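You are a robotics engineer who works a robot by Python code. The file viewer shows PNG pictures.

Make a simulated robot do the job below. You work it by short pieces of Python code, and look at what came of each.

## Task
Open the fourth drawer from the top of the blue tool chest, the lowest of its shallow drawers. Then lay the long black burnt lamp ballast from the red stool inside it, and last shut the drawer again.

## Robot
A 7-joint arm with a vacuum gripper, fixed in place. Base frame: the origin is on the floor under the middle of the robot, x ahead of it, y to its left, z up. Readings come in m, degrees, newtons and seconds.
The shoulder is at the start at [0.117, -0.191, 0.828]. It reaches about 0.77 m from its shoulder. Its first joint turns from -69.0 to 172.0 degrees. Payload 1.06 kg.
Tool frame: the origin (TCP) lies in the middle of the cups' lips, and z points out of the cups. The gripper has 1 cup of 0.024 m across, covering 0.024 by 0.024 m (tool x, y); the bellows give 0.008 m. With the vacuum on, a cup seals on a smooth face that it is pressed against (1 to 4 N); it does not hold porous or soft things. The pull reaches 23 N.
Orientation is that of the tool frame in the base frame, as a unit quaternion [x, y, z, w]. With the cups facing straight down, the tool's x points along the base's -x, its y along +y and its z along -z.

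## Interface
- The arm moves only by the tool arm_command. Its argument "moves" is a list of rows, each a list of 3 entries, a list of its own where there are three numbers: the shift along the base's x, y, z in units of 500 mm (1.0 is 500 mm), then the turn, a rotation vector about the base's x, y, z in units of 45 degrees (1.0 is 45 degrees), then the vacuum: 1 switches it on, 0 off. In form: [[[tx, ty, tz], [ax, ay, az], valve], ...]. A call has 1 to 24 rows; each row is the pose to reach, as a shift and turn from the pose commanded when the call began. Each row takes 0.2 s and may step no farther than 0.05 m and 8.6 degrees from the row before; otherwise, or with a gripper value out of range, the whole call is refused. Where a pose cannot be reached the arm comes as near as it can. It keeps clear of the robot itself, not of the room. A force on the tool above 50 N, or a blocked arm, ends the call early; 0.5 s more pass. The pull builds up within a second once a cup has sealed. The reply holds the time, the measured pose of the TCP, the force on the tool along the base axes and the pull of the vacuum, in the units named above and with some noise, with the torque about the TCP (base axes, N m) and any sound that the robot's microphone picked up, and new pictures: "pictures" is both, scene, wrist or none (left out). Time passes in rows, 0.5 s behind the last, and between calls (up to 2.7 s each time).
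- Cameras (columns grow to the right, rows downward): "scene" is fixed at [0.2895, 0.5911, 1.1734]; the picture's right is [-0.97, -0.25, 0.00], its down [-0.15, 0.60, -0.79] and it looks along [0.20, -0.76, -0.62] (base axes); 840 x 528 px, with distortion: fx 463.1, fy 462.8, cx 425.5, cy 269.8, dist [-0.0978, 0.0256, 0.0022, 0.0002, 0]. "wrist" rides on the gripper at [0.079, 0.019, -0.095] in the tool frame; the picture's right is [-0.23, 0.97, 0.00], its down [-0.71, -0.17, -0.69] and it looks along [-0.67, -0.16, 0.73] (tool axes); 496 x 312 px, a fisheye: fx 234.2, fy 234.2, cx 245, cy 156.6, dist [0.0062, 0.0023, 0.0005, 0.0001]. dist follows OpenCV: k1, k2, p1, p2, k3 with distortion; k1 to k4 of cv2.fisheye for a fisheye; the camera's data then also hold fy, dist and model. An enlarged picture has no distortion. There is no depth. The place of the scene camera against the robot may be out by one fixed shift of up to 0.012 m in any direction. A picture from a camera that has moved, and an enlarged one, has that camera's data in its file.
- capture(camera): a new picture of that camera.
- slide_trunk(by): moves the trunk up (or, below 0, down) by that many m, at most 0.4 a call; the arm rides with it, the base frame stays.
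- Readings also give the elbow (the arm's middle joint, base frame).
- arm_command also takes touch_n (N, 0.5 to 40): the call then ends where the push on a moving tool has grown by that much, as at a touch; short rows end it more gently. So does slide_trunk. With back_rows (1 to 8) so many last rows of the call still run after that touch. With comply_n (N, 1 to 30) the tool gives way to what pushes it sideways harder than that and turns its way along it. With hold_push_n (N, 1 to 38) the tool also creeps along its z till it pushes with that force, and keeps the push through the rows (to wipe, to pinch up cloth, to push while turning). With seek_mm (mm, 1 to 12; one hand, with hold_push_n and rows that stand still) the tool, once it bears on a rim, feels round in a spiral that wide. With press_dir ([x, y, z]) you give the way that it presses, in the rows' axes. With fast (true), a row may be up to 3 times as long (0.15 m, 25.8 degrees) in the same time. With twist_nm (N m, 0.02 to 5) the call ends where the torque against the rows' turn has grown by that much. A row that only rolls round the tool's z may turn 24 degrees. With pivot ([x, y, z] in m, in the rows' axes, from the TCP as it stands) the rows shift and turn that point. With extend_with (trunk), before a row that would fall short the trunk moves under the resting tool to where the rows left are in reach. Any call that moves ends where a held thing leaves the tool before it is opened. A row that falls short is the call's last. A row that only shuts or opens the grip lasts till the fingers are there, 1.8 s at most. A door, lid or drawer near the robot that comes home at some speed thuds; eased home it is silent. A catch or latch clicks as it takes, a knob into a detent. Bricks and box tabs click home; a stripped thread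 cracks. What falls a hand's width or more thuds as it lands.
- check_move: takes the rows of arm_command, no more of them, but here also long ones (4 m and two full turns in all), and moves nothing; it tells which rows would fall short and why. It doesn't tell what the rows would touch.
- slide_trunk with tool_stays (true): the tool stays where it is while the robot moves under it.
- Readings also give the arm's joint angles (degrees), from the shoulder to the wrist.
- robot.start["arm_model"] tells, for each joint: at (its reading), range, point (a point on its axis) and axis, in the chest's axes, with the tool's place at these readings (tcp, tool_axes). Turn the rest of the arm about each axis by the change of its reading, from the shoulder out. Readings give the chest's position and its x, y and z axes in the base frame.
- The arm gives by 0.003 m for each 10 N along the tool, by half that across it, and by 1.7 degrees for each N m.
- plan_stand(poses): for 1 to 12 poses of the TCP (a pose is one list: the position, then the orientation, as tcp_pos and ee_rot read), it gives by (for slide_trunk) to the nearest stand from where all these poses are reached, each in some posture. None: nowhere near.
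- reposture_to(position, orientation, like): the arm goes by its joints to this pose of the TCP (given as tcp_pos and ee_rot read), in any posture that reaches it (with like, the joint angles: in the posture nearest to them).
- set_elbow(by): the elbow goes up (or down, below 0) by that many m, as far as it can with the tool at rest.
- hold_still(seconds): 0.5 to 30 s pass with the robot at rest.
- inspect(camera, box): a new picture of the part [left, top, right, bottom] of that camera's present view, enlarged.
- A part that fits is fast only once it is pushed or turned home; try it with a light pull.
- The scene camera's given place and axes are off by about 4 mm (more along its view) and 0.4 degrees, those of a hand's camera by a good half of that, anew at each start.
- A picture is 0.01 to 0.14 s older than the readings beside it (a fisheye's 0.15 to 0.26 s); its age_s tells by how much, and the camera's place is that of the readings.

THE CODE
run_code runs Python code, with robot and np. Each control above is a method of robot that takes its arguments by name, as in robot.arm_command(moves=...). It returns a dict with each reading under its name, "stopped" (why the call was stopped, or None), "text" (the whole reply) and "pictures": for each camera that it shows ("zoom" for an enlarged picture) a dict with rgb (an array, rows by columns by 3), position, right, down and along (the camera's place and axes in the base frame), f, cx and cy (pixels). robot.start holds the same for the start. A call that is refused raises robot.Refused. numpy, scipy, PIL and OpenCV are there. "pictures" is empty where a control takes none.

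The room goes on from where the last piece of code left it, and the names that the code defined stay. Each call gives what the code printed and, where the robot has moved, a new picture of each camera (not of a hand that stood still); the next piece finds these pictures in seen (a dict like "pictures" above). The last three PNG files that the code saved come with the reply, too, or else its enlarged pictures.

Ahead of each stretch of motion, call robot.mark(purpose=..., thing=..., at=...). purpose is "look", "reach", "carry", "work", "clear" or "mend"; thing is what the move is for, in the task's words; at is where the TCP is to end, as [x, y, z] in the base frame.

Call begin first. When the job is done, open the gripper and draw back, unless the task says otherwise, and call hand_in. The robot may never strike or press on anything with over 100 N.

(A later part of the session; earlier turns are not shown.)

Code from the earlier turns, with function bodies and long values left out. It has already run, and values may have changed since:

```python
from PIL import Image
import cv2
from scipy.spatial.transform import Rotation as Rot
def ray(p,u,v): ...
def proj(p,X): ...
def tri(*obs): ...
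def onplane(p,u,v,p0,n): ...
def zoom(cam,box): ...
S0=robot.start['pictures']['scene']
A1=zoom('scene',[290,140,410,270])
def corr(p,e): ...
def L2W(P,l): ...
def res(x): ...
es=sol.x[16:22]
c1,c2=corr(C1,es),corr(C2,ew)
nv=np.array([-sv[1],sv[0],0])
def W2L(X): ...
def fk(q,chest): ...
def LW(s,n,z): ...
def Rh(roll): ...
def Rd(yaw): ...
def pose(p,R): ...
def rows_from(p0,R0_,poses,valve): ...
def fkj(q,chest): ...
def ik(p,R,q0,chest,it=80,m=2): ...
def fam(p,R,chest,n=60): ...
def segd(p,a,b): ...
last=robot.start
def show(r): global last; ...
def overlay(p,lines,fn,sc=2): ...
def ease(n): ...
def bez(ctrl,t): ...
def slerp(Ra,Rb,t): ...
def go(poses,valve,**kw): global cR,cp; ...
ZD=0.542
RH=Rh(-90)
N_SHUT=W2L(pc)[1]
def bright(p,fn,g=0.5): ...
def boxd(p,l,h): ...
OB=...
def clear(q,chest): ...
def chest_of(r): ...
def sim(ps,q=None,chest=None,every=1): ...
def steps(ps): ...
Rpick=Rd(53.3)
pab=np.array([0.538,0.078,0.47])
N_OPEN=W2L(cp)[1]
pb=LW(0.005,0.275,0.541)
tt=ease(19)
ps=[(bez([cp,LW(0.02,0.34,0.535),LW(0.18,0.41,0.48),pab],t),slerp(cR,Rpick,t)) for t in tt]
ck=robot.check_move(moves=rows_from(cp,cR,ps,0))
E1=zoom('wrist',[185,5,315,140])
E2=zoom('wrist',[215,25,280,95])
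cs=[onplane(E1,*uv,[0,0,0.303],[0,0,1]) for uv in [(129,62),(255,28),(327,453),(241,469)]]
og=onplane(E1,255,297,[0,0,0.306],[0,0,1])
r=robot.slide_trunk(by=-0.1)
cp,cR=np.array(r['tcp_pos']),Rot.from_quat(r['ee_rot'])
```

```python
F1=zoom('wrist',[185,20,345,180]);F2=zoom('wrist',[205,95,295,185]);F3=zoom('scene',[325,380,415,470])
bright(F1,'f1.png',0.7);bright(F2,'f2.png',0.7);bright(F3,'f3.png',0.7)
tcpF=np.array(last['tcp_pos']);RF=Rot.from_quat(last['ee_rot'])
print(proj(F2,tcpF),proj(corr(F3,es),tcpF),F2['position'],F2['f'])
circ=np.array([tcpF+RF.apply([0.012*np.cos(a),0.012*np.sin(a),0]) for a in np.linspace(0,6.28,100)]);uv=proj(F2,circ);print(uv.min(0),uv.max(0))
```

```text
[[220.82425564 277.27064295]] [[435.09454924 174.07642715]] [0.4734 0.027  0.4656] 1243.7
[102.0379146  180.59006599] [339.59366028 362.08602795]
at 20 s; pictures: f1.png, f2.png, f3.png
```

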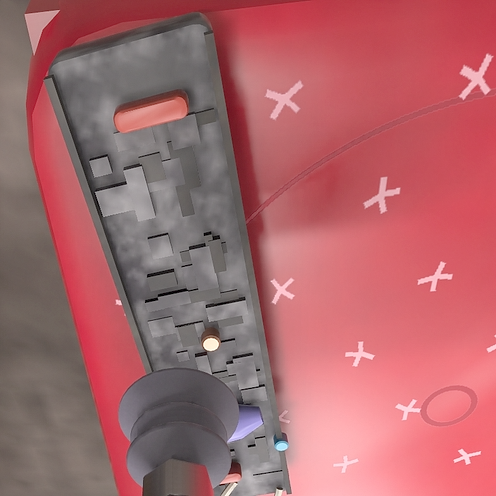

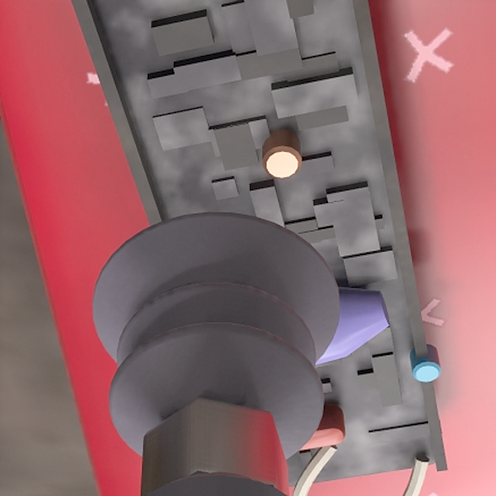

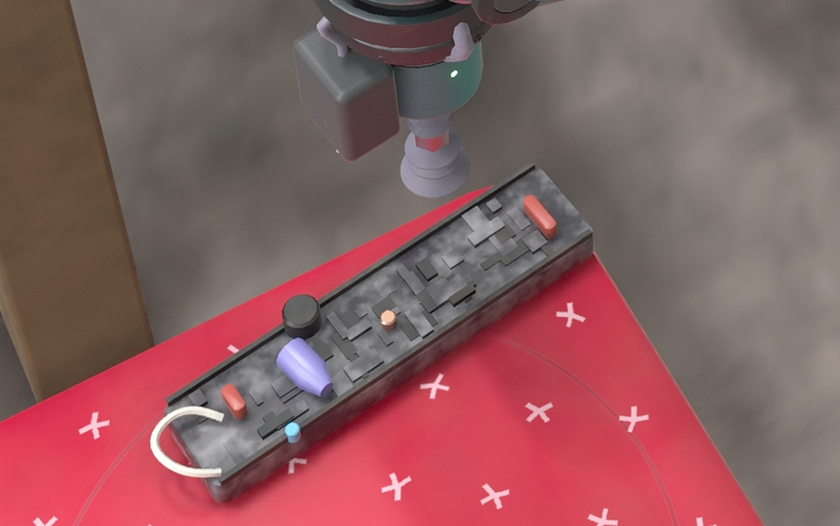

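```python
print(tri((corr(F3,es),388,318),(F2,282,163)),tri((corr(F3,es),388,323),(F2,287,140)),onplane(F2,287,140,[0,0,0.308],[0,0,1]))
pk=np.array([0.5437,0.0830,0.303])
ps=[(bez([cp,[pk[0],pk[1],0.35],[pk[0],pk[1],0.322]],t),slerp(cR,Rpick,t)) for t in ease(4)]
ps2=[(np.array([pk[0],pk[1],z]),Rpick) for z in np.arange(0.319,0.2915,-0.003)]
ck=robot.check_move(moves=rows_from(cp,cR,ps+ps2,0));print(ck['text'])
if 'every row' in ck['text']:
    robot.mark(purpose='reach',thing='burnt lamp ballast',at=[float(v) for v in pk])
    r=go(ps,0)
    r=go(ps2,1,touch_n=3)
```

```text
(array([0.5516, 0.1036, 0.3118]), [0.0009, 0.0009]) (array([0.5512, 0.1035, 0.3076]), [0.0001, 0.0001]) [0.55089167 0.10328548 0.308     ]
every row is in reach
t: 21.6
tcp_pos: [0.5434, 0.0817, 0.322]
ee_rot: [-0.449, 0.893, -0.002, -0.003]
wrist_force: [-0.9, -0.9, 0.5]
moment: [-0.01, 0.01, 0.01]
pull: 0.1
joint angles: [81.7, -13.4, -51.9, 65.7, 19.0, -97.3, -0.5]
elbow: [0.3227, -0.1004, 0.5005]
joints allow a turn about the tool's z of: [180.0, -200.0]
trunk travel left (down, up): [-0.026, 0.467]
chest position: [0.1322, 0.0005, 0.7412]
chest axes: [[0.6742, 0.0, -0.7385], [0.0, 1.0, 0.0], [0.7385, 0.0, 0.6742]]
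local [0.4048 0.4725 0.322 ]
t: 23.5
tcp_pos: [0.5436, 0.0815, 0.3052]
ee_rot: [-0.451, 0.893, 0.0, -0.003]
wrist_force: [-0.7, 0.1, -0.3]
moment: [0.03, -0.04, 0.02]
pull: 23.4
joint angles: [81.6, -13.7, -52.4, 62.3, 18.9, -94.0, -1.0]
elbow: [0.3203, -0.098, 0.4972]
joints allow a turn about the tool's z of: [180.0, -200.0]
trunk travel left (down, up): [-0.026, 0.467]
chest position: [0.1322, 0.0005, 0.7412]
chest axes: [[0.6742, 0.0, -0.7386], [0.0, 1.0, 0.0], [0.7386, 0.0, 0.6742]]
stopped in row 7: the force on the tool changed by as much as was asked; the commanded pose now lies on the row's line, as far along as the tool got
local [0.4048 0.4723 0.3052]
at 24 s; pictures: scene, wrist
```

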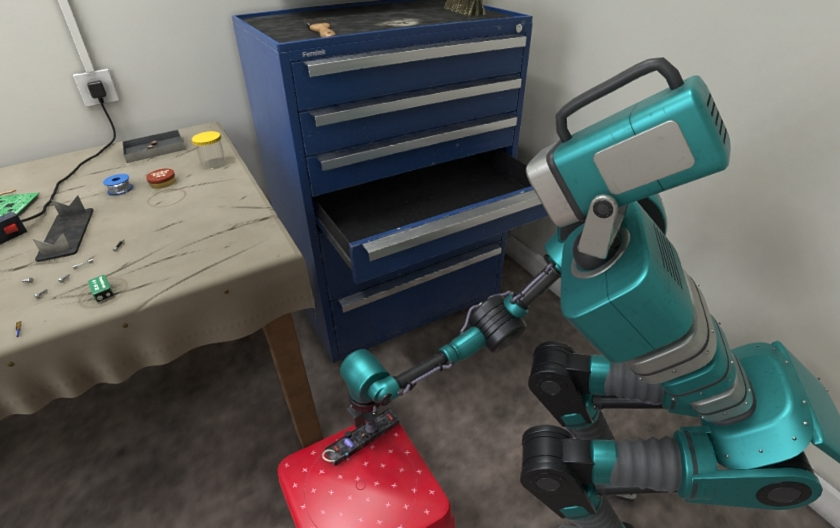

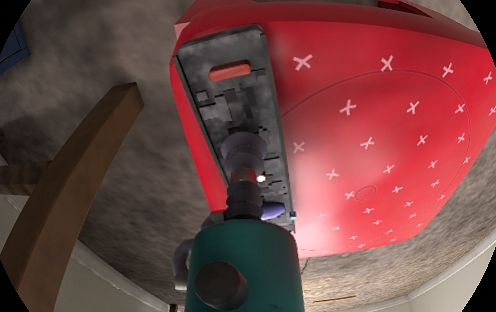

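```python
def chest_est(dz):
    pit=np.radians(43.1-45*dz);return (np.array([0.1016-0.305*dz,0,0.8413+dz]),[[np.cos(pit),0,-np.sin(pit)],[0,1,0],[np.sin(pit),0,np.cos(pit)]])
Rplace=Rd(45.8);SP,NP=0.03,0.145
def arc(ctrl,n,prof=None):
    T=np.linspace(0,1,400);X=np.array([bez(ctrl,t) for t in T]);L=np.r_[0,np.cumsum(np.linalg.norm(np.diff(X,axis=0),axis=1))]
    u=ease(n) if prof is None else prof
    return [np.array([np.interp(a*L[-1],L,X[:,k]) for k in range(3)]) for a in u],u
def carry(p_,R_):
    X,u=arc([p_,LW(0.36,0.47,0.62),LW(0.18,0.44,0.72),LW(SP,NP+0.02,0.73),LW(SP,NP,0.68),LW(SP,NP,0.555)],24)
    return [(x,slerp(R_,Rplace,a/0.8)) for x,a in zip(X,u)]
for dz in (0,0.06):
    ch=chest_est(dz);p_=cp+[0,0,0.1+dz]
    q,ok,_=ik(p_,cR,last['joint angles'],ch);print('dz',dz,q.round(0),ok)
    q=sim(carry(p_,cR)+[(LW(SP,NP,0.528),Rplace)],q,ch,every=2)
    print(ik(LW(0,0,ZD),RH,[78,60,-76,68,-38,-64,47],ch)[:2],ik(LW(0,0.29,ZD),RH,[57,63,-78,112,-47,-106,36],ch)[:2])
```

```text
dz 0 [ 83. -16. -53.  51.  23. -89.  -3.] True
0 [0.404 0.472 0.408] [ 83. -16. -52.  52.  23. -90.  -3.] True el [0.12 0.52 0.62] {'elbow': (0.234, 'd'), 'fore': (0.117, 't'), 'wrist': (0.117, 't'), 'cam': (0.179, 't'), 'tcp': (0.2, 't')}
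2 [0.398 0.472 0.432] [ 82. -14. -51.  61.  22. -96.  -2.] True el [0.11 0.51 0.61] {'elbow': (0.229, 'd'), 'fore': (0.119, 't'), 'wrist': (0.119, 't'), 'cam': (0.176, 't'), 'tcp': (0.182, 't')}
4 [0.382 0.469 0.478] [  80.  -12.  -48.   74.   21. -107.   -1.] True el [0.1  0.51 0.61] {'elbow': (0.222, 'd'), 'fore': (0.123, 't'), 'wrist': (0.123, 't'), 'cam': (0.182, 't'), 'tcp': (0.154, 't')}
6 [0.35  0.46  0.537] [  90.    4.  -60.   95.   46. -113.   18.] True el [0.08 0.42 0.63] {'elbow': (0.14, 'd'), 'fore': (0.136, 't'), 'wrist': (0.134, 't'), 'cam': (0.188, 'd'), 'tcp': (0.139, 't')}
8 [0.298 0.436 0.597] [ 101.   19.  -64.  113.   66. -113.   31.] True el [0.04 0.35 0.68] {'elbow': (0.097, 'd'), 'fore': (0.097, 'd'), 'wrist': (0.163, 't'), 'cam': (0.183, 'd'), 'tcp': (0.153, 'd')}
10 [0.233 0.392 0.647] [ 108.   34.  -61.  125.   80. -113.   33.] True el [-0.02  0.3   0.73] {'elbow': (0.117, 'd'), 'fore': (0.117, 'd'), 'wrist': (0.197, 'd'), 'cam': (0.179, 'd'), 'tcp': (0.115, 'd')}
12 [0.166 0.332 0.679] [ 109.   50.  -54.  129.   88. -113.   25.] True el [-0.1   0.29  0.76] {'elbow': (0.144, 'd'), 'fore': (0.144, 'd'), 'wrist': (0.201, 'd'), 'cam': (0.174, 'd'), 'tcp': (0.083, 'd')}
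14 [0.105 0.263 0.69 ] [ 107.   63.  -49.  124.   90. -111.   10.] True el [-0.17  0.29  0.77] {'elbow': (0.163, 'd'), 'fore': (0.163, 'd'), 'wrist': (0.206, 'd'), 'cam': (0.173, 'd'), 'tcp': (0.078, 'd')}
16 [0.058 0.196 0.676] [ 103.   70.  -48.  115.   86. -106.   -5.] True el [-0.2   0.3   0.78] {'elbow': (0.172, 'd'), 'fore': (0.156, 'c'), 'wrist': (0.155, 'c'), 'cam': (0.159, 'd'), 'tcp': (0.064, 'd')}
18 [0.034 0.155 0.63 ] [ 98.  71. -50. 106.  81. -99. -15.] True el [-0.21  0.31  0.77] {'elbow': (0.165, 'd'), 'fore': (0.114, 'c'), 'wrist': (0.114, 'c'), 'cam': (0.113, 'd'), 'tcp': (0.018, 'd')}
20 [0.03  0.146 0.583] [ 94.  70. -53. 102.  78. -92. -18.] True el [-0.21  0.31  0.76] {'elbow': (0.153, 'd'), 'fore': (0.105, 'c'), 'wrist': (0.099, 'd'), 'cam': (0.066, 'd'), 'tcp': (0.0, 'd')}
22 [0.03  0.145 0.558] [ 91.  69. -54. 101.  76. -89. -18.] True el [-0.21  0.31  0.75] {'elbow': (0.146, 'd'), 'fore': (0.104, 'c'), 'wrist': (0.074, 'd'), 'cam': (0.041, 'd'), 'tcp': (0.0, 'd')}
24 [0.03  0.145 0.528] [ 89.  68. -56.  99.  74. -85. -19.] True el [-0.21  0.31  0.74] {'elbow': (0.136, 'd'), 'fore': (0.099, 'd'), 'wrist': (0.044, 'd'), 'cam': (0.011, 'd'), 'tcp': (0.0, 'd')}
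(array([ 78.79511927,  60.10777681, -75.96202211,  66.43061301, -38.80501323, -62.56557278,  47.84185893]), True) (array([  53.84294718,   60.30505231,  -79.50343125,  115.93548943,  -52.16396921, -113.        ,   33.73902426]), True)
dz 0.06 [ 85. -18. -53.  41.  26. -84.  -5.] True
0 [0.404 0.472 0.468] [ 85. -18. -53.  43.  26. -85.  -5.] True el [0.13 0.53 0.7 ] {'elbow': (0.261, 'd'), 'fore': (0.117, 't'), 'wrist': (0.117, 't'), 'cam': (0.167, 't'), 'tcp': (0.156, 't')}
2 [0.396 0.472 0.49 ] [ 83. -15. -51.  54.  24. -92.  -4.] True el [0.11 0.52 0.69] {'elbow': (0.249, 'd'), 'fore': (0.119, 't'), 'wrist': (0.119, 't'), 'cam': (0.172, 't'), 'tcp': (0.144, 't')}
4 [0.375 0.468 0.53 ] [  79.  -11.  -48.   70.   22. -104.   -2.] True el [0.09 0.51 0.67] {'elbow': (0.236, 'd'), 'fore': (0.126, 't'), 'wrist': (0.125, 't'), 'cam': (0.186, 't'), 'tcp': (0.132, 't')}
6 [0.336 0.455 0.579] [  83.    1.  -54.   91.   37. -113.   10.] True el [0.06 0.45 0.68] {'elbow': (0.182, 'd'), 'fore': (0.153, 't'), 'wrist': (0.14, 't'), 'cam': (0.192, 'd'), 'tcp': (0.141, 't')}
8 [0.281 0.426 0.626] [  92.   19.  -61.  109.   58. -113.   23.] True el [0.01 0.37 0.72] {'elbow': (0.137, 'd'), 'fore': (0.137, 'd'), 'wrist': (0.18, 't'), 'cam': (0.189, 'd'), 'tcp': (0.143, 'd')}
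10 [0.217 0.379 0.663] [  95.   35.  -57.  121.   69. -113.   24.] True el [-0.05  0.33  0.75] {'elbow': (0.144, 'd'), 'fore': (0.144, 'd'), 'wrist': (0.203, 'd'), 'cam': (0.182, 'd'), 'tcp': (0.109, 'd')}
12 [0.153 0.319 0.686] [  93.   48.  -50.  124.   75. -112.   16.] True el [-0.12  0.32  0.77] {'elbow': (0.164, 'd'), 'fore': (0.164, 'd'), 'wrist': (0.205, 'd'), 'cam': (0.176, 'd'), 'tcp': (0.082, 'd')}
14 [0.097 0.252 0.69 ] [  91.   59.  -45.  119.   78. -108.    3.] True el [-0.18  0.32  0.8 ] {'elbow': (0.186, 'd'), 'fore': (0.186, 'd'), 'wrist': (0.206, 'd'), 'cam': (0.173, 'd'), 'tcp': (0.078, 'd')}
16 [0.054 0.19  0.672] [  88.   65.  -44.  109.   76. -102.  -10.] True el [-0.2   0.32  0.8 ] {'elbow': (0.196, 'd'), 'fore': (0.149, 'c'), 'wrist': (0.149, 'c'), 'cam': (0.155, 'd'), 'tcp': (0.06, 'd')}
18 [0.033 0.153 0.626] [ 85.  64. -45.  98.  72. -95. -19.] True el [-0.2   0.32  0.79] {'elbow': (0.187, 'd'), 'fore': (0.112, 'c'), 'wrist': (0.112, 'c'), 'cam': (0.109, 'd'), 'tcp': (0.014, 'd')}
20 [0.03  0.146 0.581] [ 82.  62. -48.  93.  69. -89. -22.] True el [-0.2   0.33  0.78] {'elbow': (0.174, 'd'), 'fore': (0.105, 'c'), 'wrist': (0.097, 'd'), 'cam': (0.064, 'd'), 'tcp': (0.0, 'd')}
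22 [0.03  0.145 0.558] [ 80.  60. -49.  91.  67. -86. -23.] True el [-0.19  0.33  0.77] {'elbow': (0.166, 'd'), 'fore': (0.104, 'c'), 'wrist': (0.074, 'd'), 'cam': (0.041, 'd'), 'tcp': (0.0, 'd')}
24 [0.03  0.145 0.528] [ 79.  58. -50.  87.  66. -82. -24.] True el [-0.19  0.33  0.76] {'elbow': (0.156, 'd'), 'fore': (0.099, 'd'), 'wrist': (0.044, 'd'), 'cam': (0.011, 'd'), 'tcp': (0.0, 'd')}
(array([ 77.64762553,  47.51139393, -80.41854342,  43.28551188, -44.0489338 , -56.94889027,  59.09763459]), True) (array([  52.84433086,   53.33455292,  -81.82641484,  100.80564761,  -50.0488845 , -108.52903457,   41.03505387]), True)
at 24 s; pictures: none, as the robot has not moved
```

```python
robot.mark(purpose='carry',thing='burnt lamp ballast',at=[float(v) for v in LW(SP,NP,0.53)])
p_=cp.copy()
r=go([(p_+np.array([-0.006*t*t,-0.004*t*t,0.05*t]),cR) for t in ease(6)],1)
if r['pull']>15 and not r['stopped']:
    r=robot.slide_trunk(by=0.14);show(r)
    cp,cR=np.array(r['tcp_pos']),Rot.from_quat(r['ee_rot'])
G1=zoom('scene',[300,270,440,410])
```

```text
t: 25.0
tcp_pos: [0.5383, 0.0767, 0.3568]
ee_rot: [-0.451, 0.893, -0.001, -0.003]
wrist_force: [-0.7, 0.6, -1.3]
moment: [-0.05, -0.02, 0.0]
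pull: 22.7
joint angles: [82.6, -10.9, -52.9, 74.8, 22.1, -104.4, 2.6]
elbow: [0.3265, -0.1116, 0.4972]
joints allow a turn about the tool's z of: [180.0, -200.0]
trunk travel left (down, up): [-0.026, 0.467]
chest position: [0.1321, 0.0005, 0.7413]
chest axes: [[0.6743, 0.0, -0.7385], [0.0, 1.0, 0.0], [0.7385, 0.0, 0.6743]]
local [0.3976 0.4726 0.3568]
t: 27.3
tcp_pos: [0.539, 0.077, 0.4966]
ee_rot: [-0.449, 0.893, -0.002, 0.0]
wrist_force: [0.3, 0.0, -1.0]
moment: [-0.01, 0.01, 0.01]
pull: 22.6
joint angles: [79.7, -18.2, -43.3, 57.6, 14.8, -97.7, -7.0]
elbow: [0.2976, -0.0788, 0.6693]
trunk travel left (down, up): [-0.166, 0.327]
chest position: [0.0886, -0.0014, 0.8866]
chest axes: [[0.7601, 0.0, -0.6499], [0.0, 1.0, 0.0], [0.6499, 0.0, 0.7601]]
local [0.3983 0.4723 0.4966]
at 27 s; pictures: scene, wrist, 076_zoom.png
```

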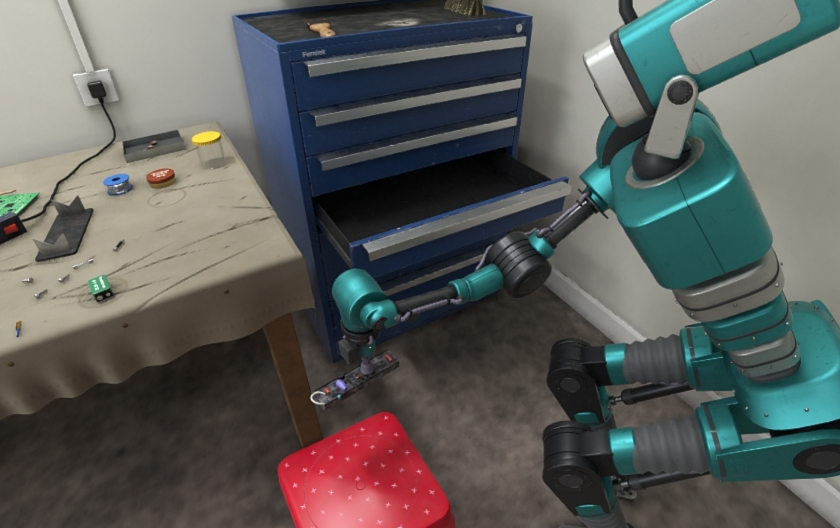

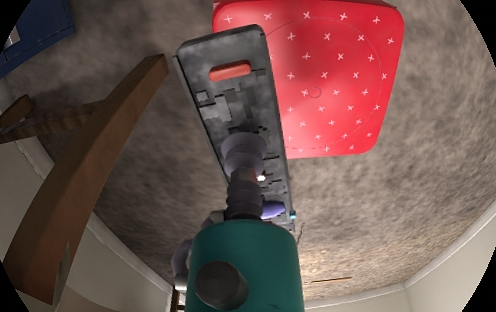

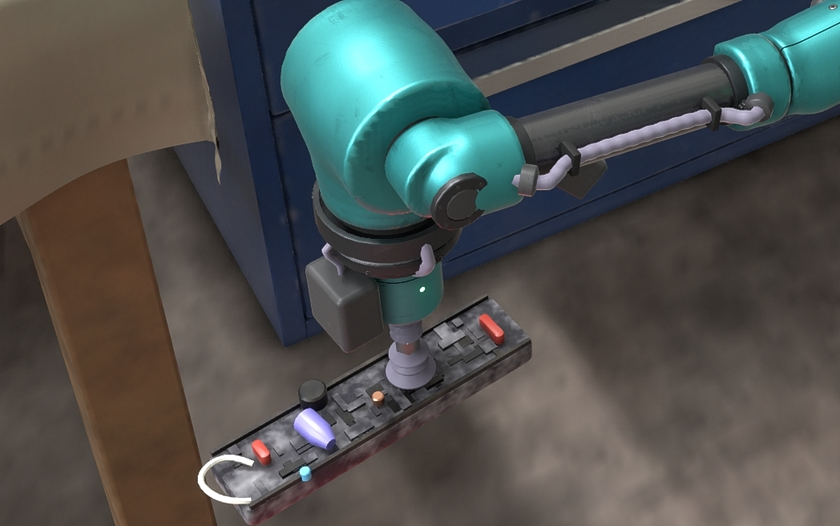

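```python
Rplace=Rd(45.1+1.0)
ps=carry(cp,cR);print(steps(ps));sim(ps,every=2)
# ballast clearance while above the rim
mn=9
for p,R in ps:
    for x in (-0.125,0,0.07):
        for y in (-0.025,0.025):
            b=W2L(p+R.apply([x,y,0.02]))
            mn=min(mn,boxd(b,[-0.32,0.23,0.495],[0.32,0.283,0.612]),boxd(b,*OB['table']),boxd(b,*OB['chest']))
print('ballast clearance',mn)
ck=robot.check_move(moves=rows_from(cp,cR,ps,1));print(ck['text'])
if 'every row' in ck['text'] and mn>0.04:
    r=go(ps,1)
    G2=zoom('scene',[330,110,530,250])
```

```text
(np.float64(0.044), np.float64(0.6))
0 [0.398 0.472 0.499] [ 80. -18. -43.  58.  15. -98.  -7.] True el [0.12 0.53 0.67] {'elbow': (0.257, 'd'), 'fore': (0.121, 't'), 'wrist': (0.12, 't'), 'cam': (0.172, 't'), 'tcp': (0.139, 't')}
2 [0.389 0.471 0.52 ] [  78.  -17.  -42.   65.   14. -104.   -7.] True el [0.11 0.53 0.66] {'elbow': (0.254, 'd'), 'fore': (0.123, 't'), 'wrist': (0.123, 't'), 'cam': (0.178, 't'), 'tcp': (0.132, 't')}
4 [0.366 0.466 0.557] [  79.  -11.  -46.   80.   21. -113.   -1.] True el [0.09 0.5  0.66] {'elbow': (0.226, 'd'), 'fore': (0.136, 't'), 'wrist': (0.13, 't'), 'cam': (0.193, 't'), 'tcp': (0.13, 't')}
6 [0.324 0.45  0.6  ] [  91.   10.  -62.  100.   52. -113.   21.] True el [0.05 0.4  0.69] {'elbow': (0.143, 'd'), 'fore': (0.143, 'd'), 'wrist': (0.15, 't'), 'cam': (0.196, 'd'), 'tcp': (0.147, 't')}
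8 [0.269 0.419 0.64 ] [  97.   24.  -62.  115.   65. -113.   28.] True el [0.   0.35 0.73] {'elbow': (0.13, 'd'), 'fore': (0.13, 'd'), 'wrist': (0.193, 't'), 'cam': (0.192, 'd'), 'tcp': (0.139, 'd')}
10 [0.207 0.371 0.67 ] [  98.   38.  -57.  124.   75. -113.   26.] True el [-0.06  0.31  0.75] {'elbow': (0.145, 'd'), 'fore': (0.145, 'd'), 'wrist': (0.206, 'd'), 'cam': (0.184, 'd'), 'tcp': (0.105, 'd')}
12 [0.146 0.311 0.688] [  97.   52.  -50.  126.   80. -111.   17.] True el [-0.13  0.3   0.78] {'elbow': (0.165, 'd'), 'fore': (0.165, 'd'), 'wrist': (0.206, 'd'), 'cam': (0.176, 'd'), 'tcp': (0.081, 'd')}
14 [0.092 0.246 0.69 ] [  94.   62.  -46.  120.   81. -107.    3.] True el [-0.18  0.31  0.8 ] {'elbow': (0.185, 'd'), 'fore': (0.185, 'd'), 'wrist': (0.205, 'c'), 'cam': (0.173, 'd'), 'tcp': (0.078, 'd')}
16 [0.051 0.186 0.67 ] [  91.   67.  -46.  110.   79. -102.  -10.] True el [-0.21  0.32  0.8 ] {'elbow': (0.193, 'd'), 'fore': (0.145, 'c'), 'wrist': (0.145, 'c'), 'cam': (0.153, 'd'), 'tcp': (0.058, 'd')}
18 [0.033 0.152 0.623] [ 88.  66. -48. 101.  75. -95. -18.] True el [-0.21  0.32  0.79] {'elbow': (0.183, 'd'), 'fore': (0.111, 'c'), 'wrist': (0.111, 'c'), 'cam': (0.106, 'd'), 'tcp': (0.011, 'd')}
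20 [0.03  0.146 0.58 ] [ 84.  64. -50.  96.  71. -89. -21.] True el [-0.2   0.32  0.78] {'elbow': (0.17, 'd'), 'fore': (0.105, 'c'), 'wrist': (0.097, 'd'), 'cam': (0.064, 'd'), 'tcp': (0.0, 'd')}
22 [0.03  0.145 0.558] [ 83.  63. -51.  94.  70. -86. -22.] True el [-0.2   0.32  0.77] {'elbow': (0.163, 'd'), 'fore': (0.104, 'c'), 'wrist': (0.074, 'd'), 'cam': (0.041, 'd'), 'tcp': (0.0, 'd')}
23 [0.03  0.145 0.555] [ 82.  63. -51.  94.  70. -86. -22.] True el [-0.2   0.32  0.77] {'elbow': (0.161, 'd'), 'fore': (0.104, 'c'), 'wrist': (0.071, 'd'), 'cam': (0.038, 'd'), 'tcp': (0.0, 'd')}
ballast clearance 0.04111265012134349
every row is in reach
t: 32.4
tcp_pos: [0.5096, -0.4143, 0.5563]
ee_rot: [-0.394, 0.919, 0.003, -0.002]
wrist_force: [0.0, 0.3, -1.5]
moment: [-0.04, 0.0, -0.02]
pull: 22.2
joint angles: [95.3, 66.4, -68.6, 93.8, 76.1, -79.9, -20.5]
elbow: [0.2285, -0.4575, 0.7937]
joints allow a turn about the tool's z of: [190.0, -150.0]
trunk travel left (down, up): [-0.166, 0.327]
chest position: [0.09, -0.0003, 0.8851]
chest axes: [[0.7589, 0.0001, -0.6512], [0.0, 1.0, 0.0001], [0.6512, -0.0001, 0.7589]]
local [0.0297 0.1463 0.5563]
at 32 s; pictures: scene, wrist, 080_zoom.png
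```

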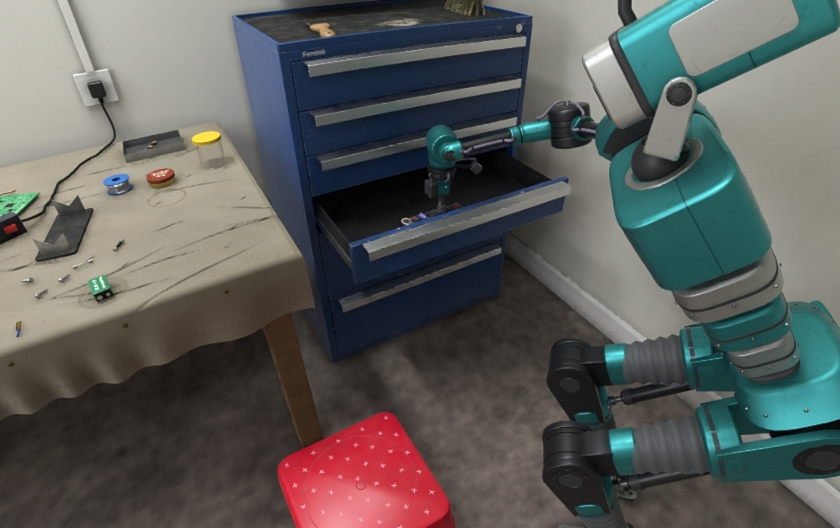

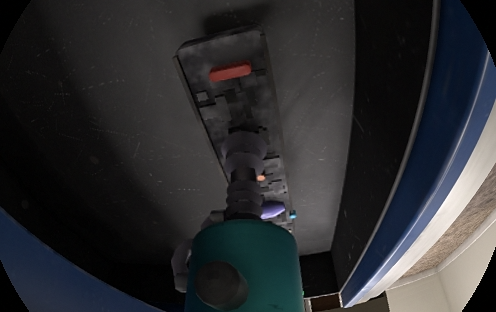

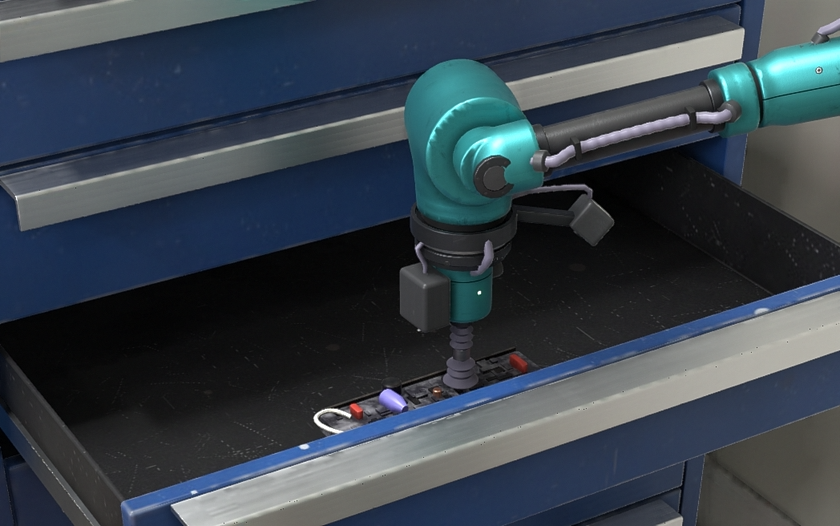

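```python
r=go([(LW(SP,NP,z),Rplace) for z in np.arange(0.551,0.510,-0.004)],1,touch_n=3)
```

```text
t: 34.6
tcp_pos: [0.509, -0.4135, 0.5288]
ee_rot: [-0.394, 0.919, 0.002, -0.001]
wrist_force: [0.0, -0.9, -0.4]
moment: [-0.02, 0.0, 0.0]
pull: 22.8
joint angles: [92.7, 64.6, -69.3, 91.2, 74.4, -76.6, -21.0]
elbow: [0.2326, -0.452, 0.7834]
joints allow a turn about the tool's z of: [190.0, -150.0]
trunk travel left (down, up): [-0.165, 0.328]
chest position: [0.09, -0.0002, 0.8851]
chest axes: [[0.7589, 0.0, -0.6512], [0.0, 1.0, 0.0], [0.6512, 0.0, 0.7589]]
stopped in row 8: the force on the tool changed by as much as was asked; the commanded pose now lies on the row's line, as far along as the tool got
local [0.0298 0.1473 0.5288]
at 35 s; pictures: scene, wrist
```

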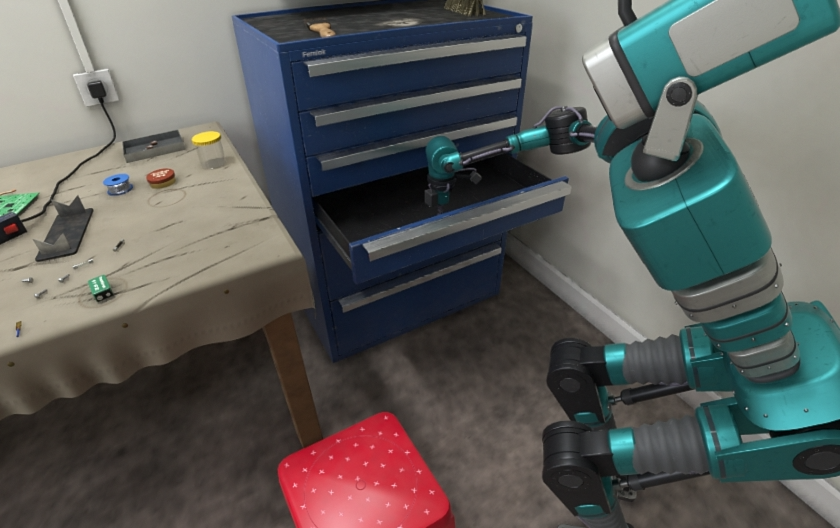

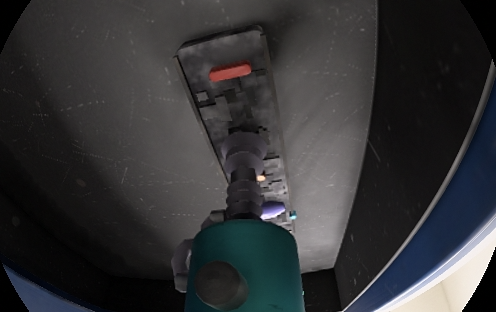

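```python
pu=LW(SP-0.003,NP+0.025,0.635)
robot.mark(purpose='clear',thing='burnt lamp ballast',at=[float(v) for v in pu])
r=go([(cp,cR)]*3+[(bez([cp,cp+[0,0,0.07],pu],t),cR) for t in ease(7)],0)
H1=zoom('wrist',[170,10,330,170]);bright(H1,'h1.png',0.7)
```

```text
t: 37.2
tcp_pos: [0.4918, -0.4019, 0.6368]
ee_rot: [-0.394, 0.919, 0.002, -0.001]
wrist_force: [-0.7, -0.7, -0.2]
moment: [-0.01, -0.02, 0.0]
pull: 0.1
joint angles: [99.4, 72.5, -62.2, 106.2, 80.9, -90.4, -15.0]
elbow: [0.2109, -0.4713, 0.8258]
joints allow a turn about the tool's z of: [180.0, -150.0]
trunk travel left (down, up): [-0.165, 0.328]
chest position: [0.0899, -0.0002, 0.8851]
chest axes: [[0.7589, 0.0, -0.6512], [0.0, 1.0, 0.0], [0.6512, 0.0, 0.7589]]
local [0.0259 0.1676 0.6368]
at 37 s; pictures: scene, wrist, h1.png
```

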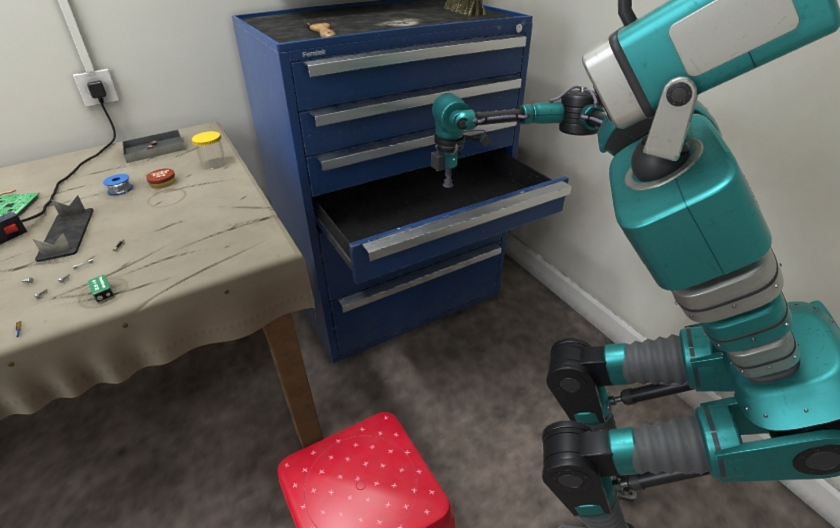

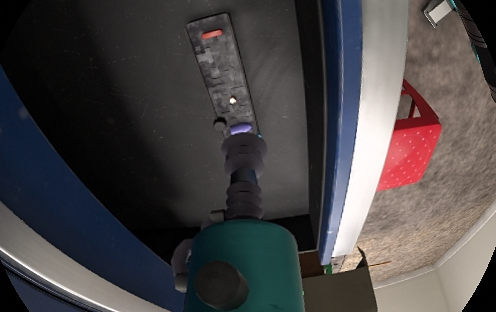

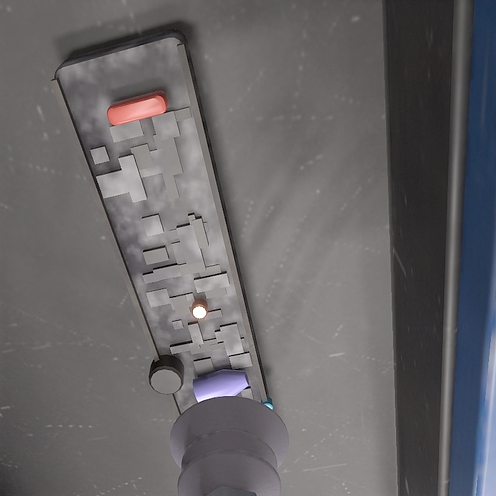

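```python
def toolclear(ps):
    mn=[]
    for p,R in ps:
        m=9
        for off,rad in [((0,0,0),.012),((0,0,-.03),.009),((0,0,-.06),.022),((0,0,-.085),.03),((-.035,0,-.07),.028),((0,0,-.115),.042),((0,0,-.18),.055),((.079,.019,-.095),.025)]:
            b=W2L(p+R.apply(off));m=min(m,boxd(b,[-0.32,0.23,0.578],[0.32,0.283,0.614])-rad)
        mn.append(round(m,3))
    return mn
X,u=arc([cp,LW(0.05,0.25,0.69),LW(0.10,0.39,0.67),LW(0.08,0.37,0.53),LW(0.0,0.31,0.535),LW(0,0.262,ZD-0.002)],24)
sm=lambda a:np.clip(a,0,1)**2*(3-2*np.clip(a,0,1))
ps=[(x,slerp(cR,RH,sm((i+1-6)/17.))) for i,x in enumerate(X)]
print(steps(ps));sim(ps,every=2);print(np.array(toolclear(ps)))
ck=robot.check_move(moves=rows_from(cp,cR,ps,0));print(ck['text'])
print(robot.check_move(moves=rows_from(cp,cR,ps[1::2]+[(LW(0,n,ZD),RH) for n in (0.2,0.1,0.0)],0))['text'])
```

```text
(np.float64(0.022), np.float64(8.0))
0 [0.027 0.171 0.636] [ 99.  73. -62. 107.  81. -90. -14.] True el [-0.22  0.32  0.82] {'elbow': (0.215, 'd'), 'fore': (0.129, 'c'), 'wrist': (0.129, 'c'), 'cam': (0.119, 'd'), 'tcp': (0.024, 'd')}
2 [0.03  0.181 0.642] [ 99.  73. -62. 110.  81. -91. -12.] True el [-0.23  0.32  0.83] {'elbow': (0.217, 'd'), 'fore': (0.139, 'c'), 'wrist': (0.139, 'c'), 'cam': (0.125, 'd'), 'tcp': (0.03, 'd')}
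4 [0.036 0.2   0.65 ] [100.  74. -62. 115.  82. -92.  -8.] True el [-0.23  0.32  0.83] {'elbow': (0.22, 'd'), 'fore': (0.159, 'c'), 'wrist': (0.159, 'c'), 'cam': (0.134, 'd'), 'tcp': (0.038, 'd')}
6 [0.045 0.23  0.658] [100.  75. -62. 122.  82. -93.  -2.] True el [-0.23  0.32  0.83] {'elbow': (0.222, 'd'), 'fore': (0.191, 'c'), 'wrist': (0.174, 'd'), 'cam': (0.141, 'd'), 'tcp': (0.046, 'd')}
8 [0.056 0.267 0.658] [ 98.  75. -63. 133.  74. -93.   9.] True el [-0.23  0.32  0.83] {'elbow': (0.22, 'd'), 'fore': (0.216, 'd'), 'wrist': (0.173, 'd'), 'cam': (0.138, 'd'), 'tcp': (0.046, 'd')}
10 [0.066 0.306 0.644] [  65.   58.  -36.  142.   47. -113.   12.] False el [-0.21  0.35  0.72] {'elbow': (0.13, 'd'), 'fore': (0.13, 'd'), 'wrist': (0.163, 'd'), 'cam': (0.133, 'd'), 'tcp': (0.036, 'd')}
12 [0.067 0.335 0.612] [  57.   52.  -50.  142.   12. -113.   13.] False el [-0.2   0.38  0.68] {'elbow': (0.119, 'd'), 'fore': (0.119, 'd'), 'wrist': (0.148, 'd'), 'cam': (0.123, 'd'), 'tcp': (0.043, 'd')}
14 [0.052 0.338 0.573] [  54.   54.  -68.  137.  -14. -111.   21.] True el [-0.22  0.39  0.68] {'elbow': (0.126, 'd'), 'fore': (0.126, 'd'), 'wrist': (0.158, 'd'), 'cam': (0.139, 'd'), 'tcp': (0.055, 'd')}
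16 [0.029 0.319 0.548] [  51.   56.  -75.  125.  -32. -106.   28.] True el [-0.23  0.39  0.68] {'elbow': (0.133, 'd'), 'fore': (0.132, 'd'), 'wrist': (0.151, 'd'), 'cam': (0.129, 'd'), 'tcp': (0.036, 'd')}
18 [0.011 0.295 0.54 ] [  51.   57.  -77.  114.  -42. -105.   34.] True el [-0.24  0.4   0.69] {'elbow': (0.135, 'd'), 'fore': (0.128, 'd'), 'wrist': (0.137, 'd'), 'cam': (0.109, 'd'), 'tcp': (0.012, 'd')}
20 [0.002 0.275 0.539] [  51.   57.  -78.  106.  -48. -105.   38.] True el [-0.24  0.39  0.69] {'elbow': (0.134, 'd'), 'fore': (0.12, 'd'), 'wrist': (0.12, 'd'), 'cam': (0.088, 'd'), 'tcp': (0.0, 'd')}
22 [0.    0.264 0.54 ] [  52.   56.  -78.  102.  -50. -105.   40.] True el [-0.23  0.39  0.69] {'elbow': (0.133, 'd'), 'fore': (0.114, 'd'), 'wrist': (0.108, 'd'), 'cam': (0.076, 'd'), 'tcp': (0.0, 'd')}
23 [0.    0.262 0.54 ] [  52.   56.  -77.  102.  -50. -105.   40.] True el [-0.23  0.39  0.69] {'elbow': (0.133, 'd'), 'fore': (0.114, 'd'), 'wrist': (0.107, 'd'), 'cam': (0.074, 'd'), 'tcp': (0.0, 'd')}
[0.051 0.048 0.044 0.04  0.035 0.032 0.032 0.033 0.032 0.027 0.026 0.031 0.04  0.046 0.043 0.039 0.035 0.031 0.028 0.027 0.027 0.027 0.026 0.026]
would fall short: row 12, 13, 14 (row 12: joint 4, 6 at its end (1 is at the shoulder); short by 0.012 m and 4.0 degrees; another posture of the arm reaches the last pose; with extend_with the robot looks for a place from which the rows are in reach)
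would fall short: row 6, 7 (row 6: joint 4, 6 at its end (1 is at the shoulder); short by 0.012 m and 3.0 degrees; another posture of the arm reaches the last pose; with extend_with the robot looks for a place from which the rows are in reach)
at 37 s; pictures: scene, wrist
```

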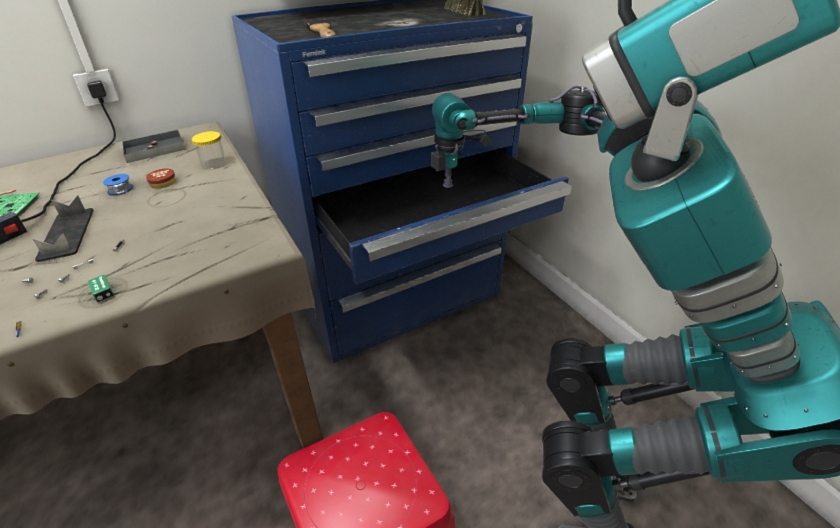

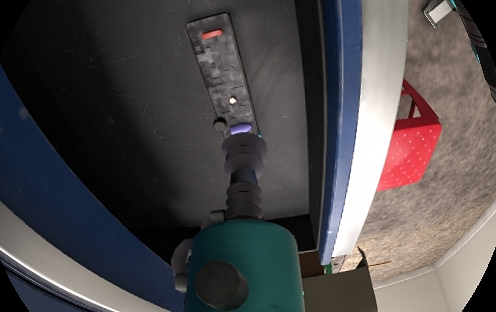

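```python
def trap(a,r=0.25):
    a=float(np.clip(a,0,1));v=1/(1-r)
    return v*a*a/(2*r) if a<r else (1-v*(1-a)**2/(2*r) if a>1-r else v*(a-r/2))
cands={}
for sb,st,pw in [(0.10,9,0.8),(0.13,9,0.8),(0.15,8,0.85),(0.13,8,0.75)]:
    t=(np.arange(1,25)/24)**pw;prof=0.5-0.5*np.cos(np.pi*t)
    X,u=arc([cp,LW(0.06,0.25,0.69),LW(sb+0.01,0.39,0.67),LW(sb,0.37,0.53),LW(0.01,0.31,0.535),LW(0,0.262,ZD-0.002)],24,prof)
    ps=[(x,slerp(cR,RH,trap((i+1-st)/(24.-st)))) for i,x in enumerate(X)]
    q=np.array(last['joint angles']);Q=[];oks=[]
    for p,R in ps: q,ok,_=ik(p,R,q,chest_of(last));Q.append(q);oks.append(ok)
    Q=np.array(Q);cands[(sb,st,pw)]=ps
    print(sb,st,pw,steps(ps),all(oks),Q[:,3].max().round(),Q[:,5].min().round(),abs(np.diff(Q,axis=0)).max().round(),min(toolclear(ps)),robot.check_move(moves=rows_from(cp,cR,ps,0))['text'])
```

```text
0.1 9 0.8 (np.float64(0.022), np.float64(8.0)) True 142.0 -108.0 16.0 0.026 every row is in reach
0.13 9 0.8 (np.float64(0.023), np.float64(8.0)) True 140.0 -113.0 14.0 0.026 every row is in reach
0.15 8 0.85 (np.float64(0.024), np.float64(7.5)) True 140.0 -113.0 14.0 0.025 every row is in reach
0.13 8 0.75 (np.float64(0.023), np.float64(7.5)) True 140.0 -113.0 13.0 0.025 every row is in reach
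at 37 s; pictures: scene, wrist
```

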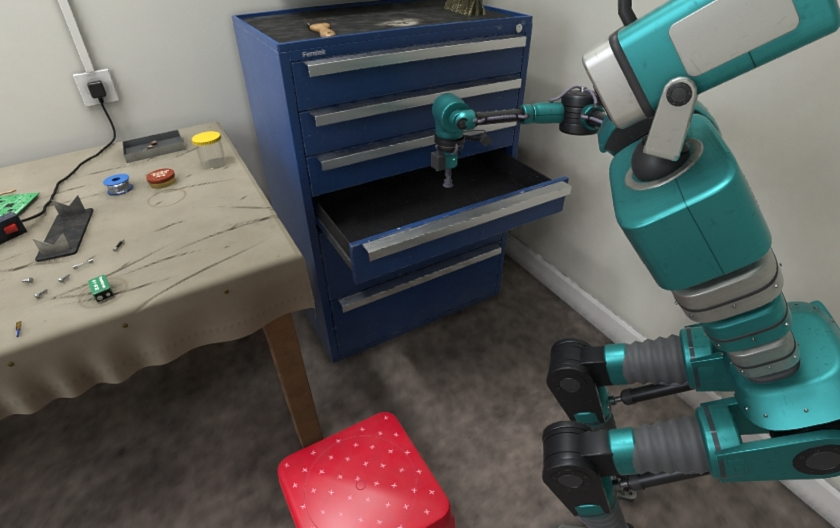

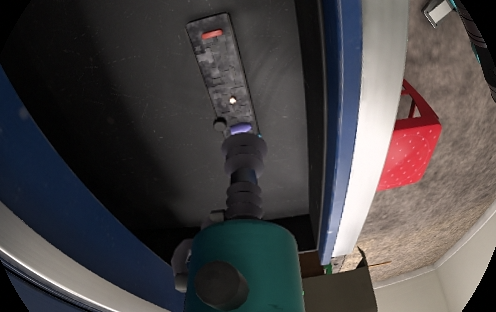

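```python
ps=cands[(0.13,9,0.8)]
print(np.array(toolclear(ps)))
robot.mark(purpose='reach',thing='fourth drawer of the blue tool chest',at=[float(v) for v in LW(0,N_OPEN,ZD)])
r=go(ps,0)
print(robot.check_move(moves=rows_from(cp,cR,[(LW(0,n,ZD),RH) for n in (0.2,0.1,-0.005)],0))['text'])
D4=zoom('scene',[305,180,415,290]);bright(D4,'d4.png')
```

```text
[0.049 0.043 0.037 0.032 0.032 0.033 0.032 0.027 0.026 0.032 0.042 0.046 0.043 0.039 0.036 0.032 0.03  0.028 0.027 0.027 0.027 0.026 0.026 0.026]
t: 42.3
tcp_pos: [0.407, -0.3533, 0.5413]
ee_rot: [-0.271, 0.653, -0.653, 0.271]
wrist_force: [0.4, -0.2, 0.8]
moment: [0.01, -0.02, 0.01]
pull: 0.0
joint angles: [69.9, 58.3, -100.7, 104.2, -39.7, -112.1, 47.5]
elbow: [0.1902, -0.4328, 0.7085]
joints allow a turn about the tool's z of: [130.0, -220.0]
trunk travel left (down, up): [-0.165, 0.328]
chest position: [0.09, -0.0002, 0.8848]
chest axes: [[0.7588, 0.0, -0.6514], [0.0, 1.0, 0.0], [0.6514, 0.0, 0.7588]]
local [0.0004 0.262  0.5413]
every row is in reach
at 42 s; pictures: scene, wrist, d4.png
```

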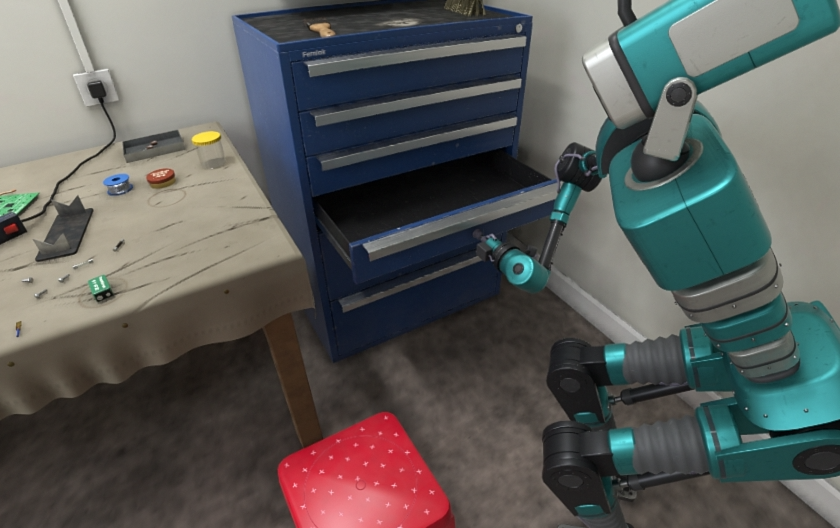

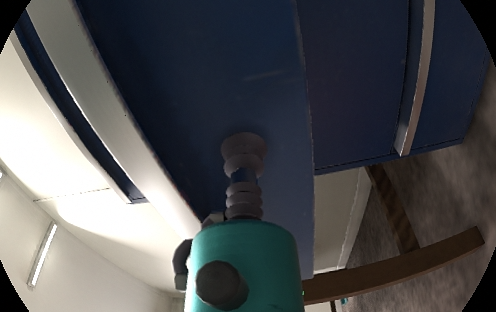

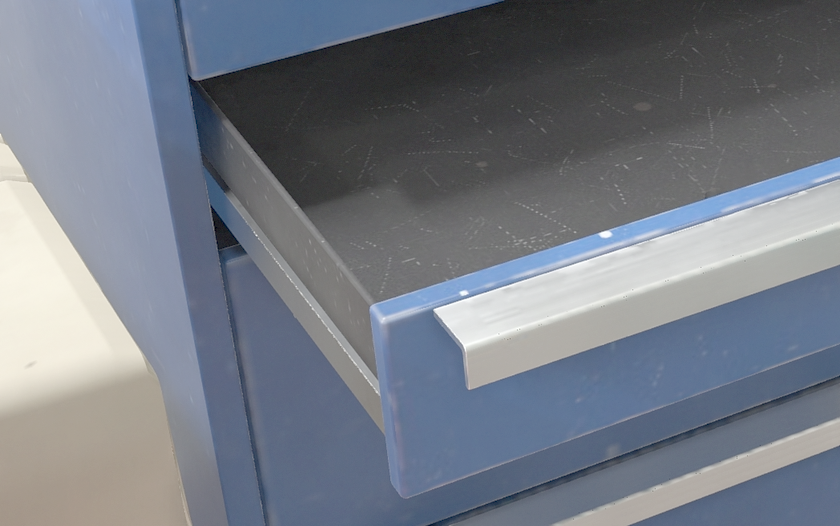

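```python
robot.mark(purpose='work',thing='fourth drawer of the blue tool chest',at=[float(v) for v in LW(0,N_SHUT,ZD-0.002)])
p_=cp.copy();pe=LW(0,N_SHUT+0.010,ZD-0.002)
r=go([(p_+(pe-p_)*t,RH) for t in ease(22)],0)
if not r['stopped']:
    r=go([(pe-nv*d,RH) for d in np.arange(0.002,0.0241,0.002)],0,touch_n=9)
D5=zoom('scene',[290,140,410,270]);bright(D5,'d5.png',0.8)
```

```text
t: 47.1
tcp_pos: [0.5806, -0.5299, 0.5402]
ee_rot: [-0.272, 0.653, -0.653, 0.27]
wrist_force: [-1.6, 0.7, -1.2]
moment: [-0.01, 0.02, -0.01]
pull: 0.1
joint angles: [81.2, 53.9, -90.1, 56.5, -36.5, -64.6, 57.0]
elbow: [0.233, -0.4179, 0.7202]
joints allow a turn about the tool's z of: [120.0, -240.0]
trunk travel left (down, up): [-0.165, 0.328]
chest position: [0.0892, -0.0008, 0.8849]
chest axes: [[0.7593, 0.0, -0.6507], [0.0, 1.0, 0.0], [0.6507, 0.0, 0.7593]]
local [-0.0021  0.0144  0.5402]
t: 50.1
tcp_pos: [0.5936, -0.5396, 0.5403]
ee_rot: [-0.273, 0.653, -0.652, 0.271]
wrist_force: [-4.0, 2.4, 0.7]
moment: [-0.04, 0.04, 0.0]
pull: 0.0
joint angles: [82.4, 51.7, -90.1, 50.0, -37.4, -60.4, 58.8]
elbow: [0.244, -0.4115, 0.7138]
joints allow a turn about the tool's z of: [120.0, -240.0]
trunk travel left (down, up): [-0.165, 0.327]
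chest position: [0.089, -0.0007, 0.8849]
chest axes: [[0.7595, -0.0001, -0.6505], [0.0, 1.0, -0.0002], [0.6505, 0.0001, 0.7595]]
heard: click
stopped in row 12: the force on the tool changed by as much as was asked; the commanded pose now lies on the row's line, as far along as the tool got
local [ 0.0003 -0.0017  0.5403]
at 50 s; pictures: scene, wrist, d5.png
```

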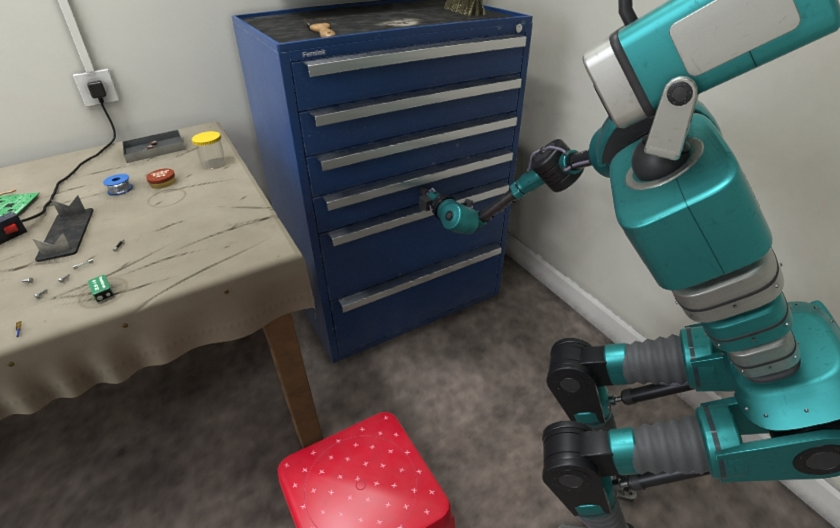

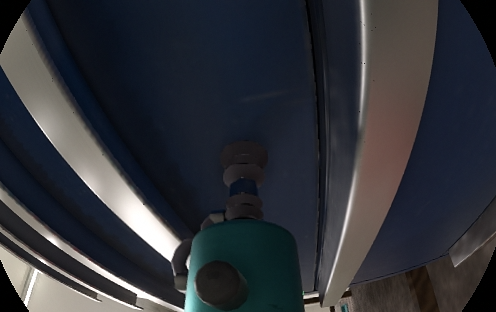

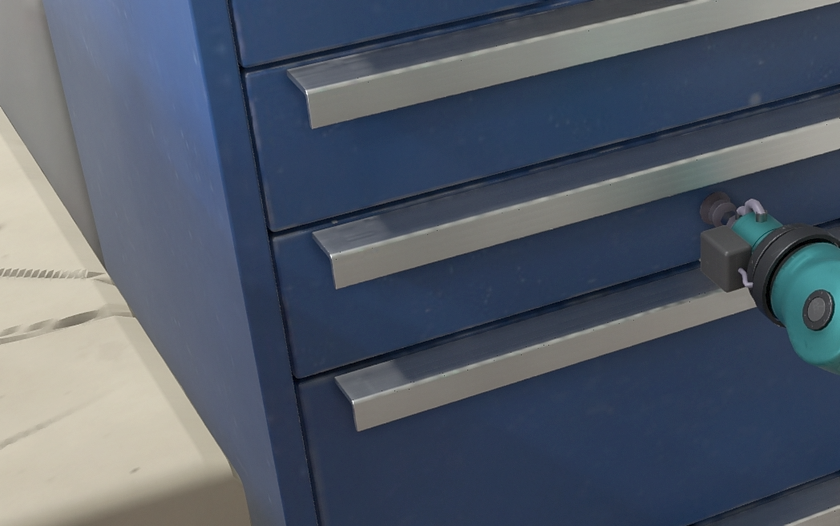

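```python
p_=cp.copy();pe=p_+nv*0.16
robot.mark(purpose='clear',thing='fourth drawer of the blue tool chest',at=[float(v) for v in pe])
r=go([(p_+(pe-p_)*t,cR) for t in ease(8)],0)
D6=zoom('scene',[290,140,410,270]);bright(D6,'d6.png',0.8)
g=lambda p:cv2.cvtColor(np.ascontiguousarray(p['rgb']),cv2.COLOR_RGB2GRAY)
m=cv2.matchTemplate(g(D6)[200:320,280:400],g(A1)[220:300,300:380],cv2.TM_CCOEFF_NORMED);print('rail shift px',np.array(cv2.minMaxLoc(m)[3])-20,m.max())
S1=robot.capture(camera='scene')['pictures']['scene']
Image.fromarray(np.clip(3*np.abs(S1['rgb'].astype(int)-S0['rgb']),0,255).astype(np.uint8)).save('diff.png')
```

```text
t: 52.0
tcp_pos: [0.4798, -0.4278, 0.5412]
ee_rot: [-0.271, 0.654, -0.653, 0.27]
wrist_force: [-0.1, 0.8, 0.2]
moment: [0.03, 0.0, -0.01]
pull: 0.0
joint angles: [70.4, 60.9, -89.4, 90.2, -37.9, -91.8, 48.7]
elbow: [0.1919, -0.4416, 0.7242]
joints allow a turn about the tool's z of: [130.0, -240.0]
trunk travel left (down, up): [-0.165, 0.327]
chest position: [0.0893, -0.0008, 0.8847]
chest axes: [[0.7592, 0.0, -0.6509], [0.0, 1.0, 0.0], [0.6509, 0.0, 0.7592]]
local [-0.0009  0.1578  0.5412]
rail shift px [0 0] 0.9986419
at 52 s; pictures: scene, wrist, d6.png, diff.png
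```

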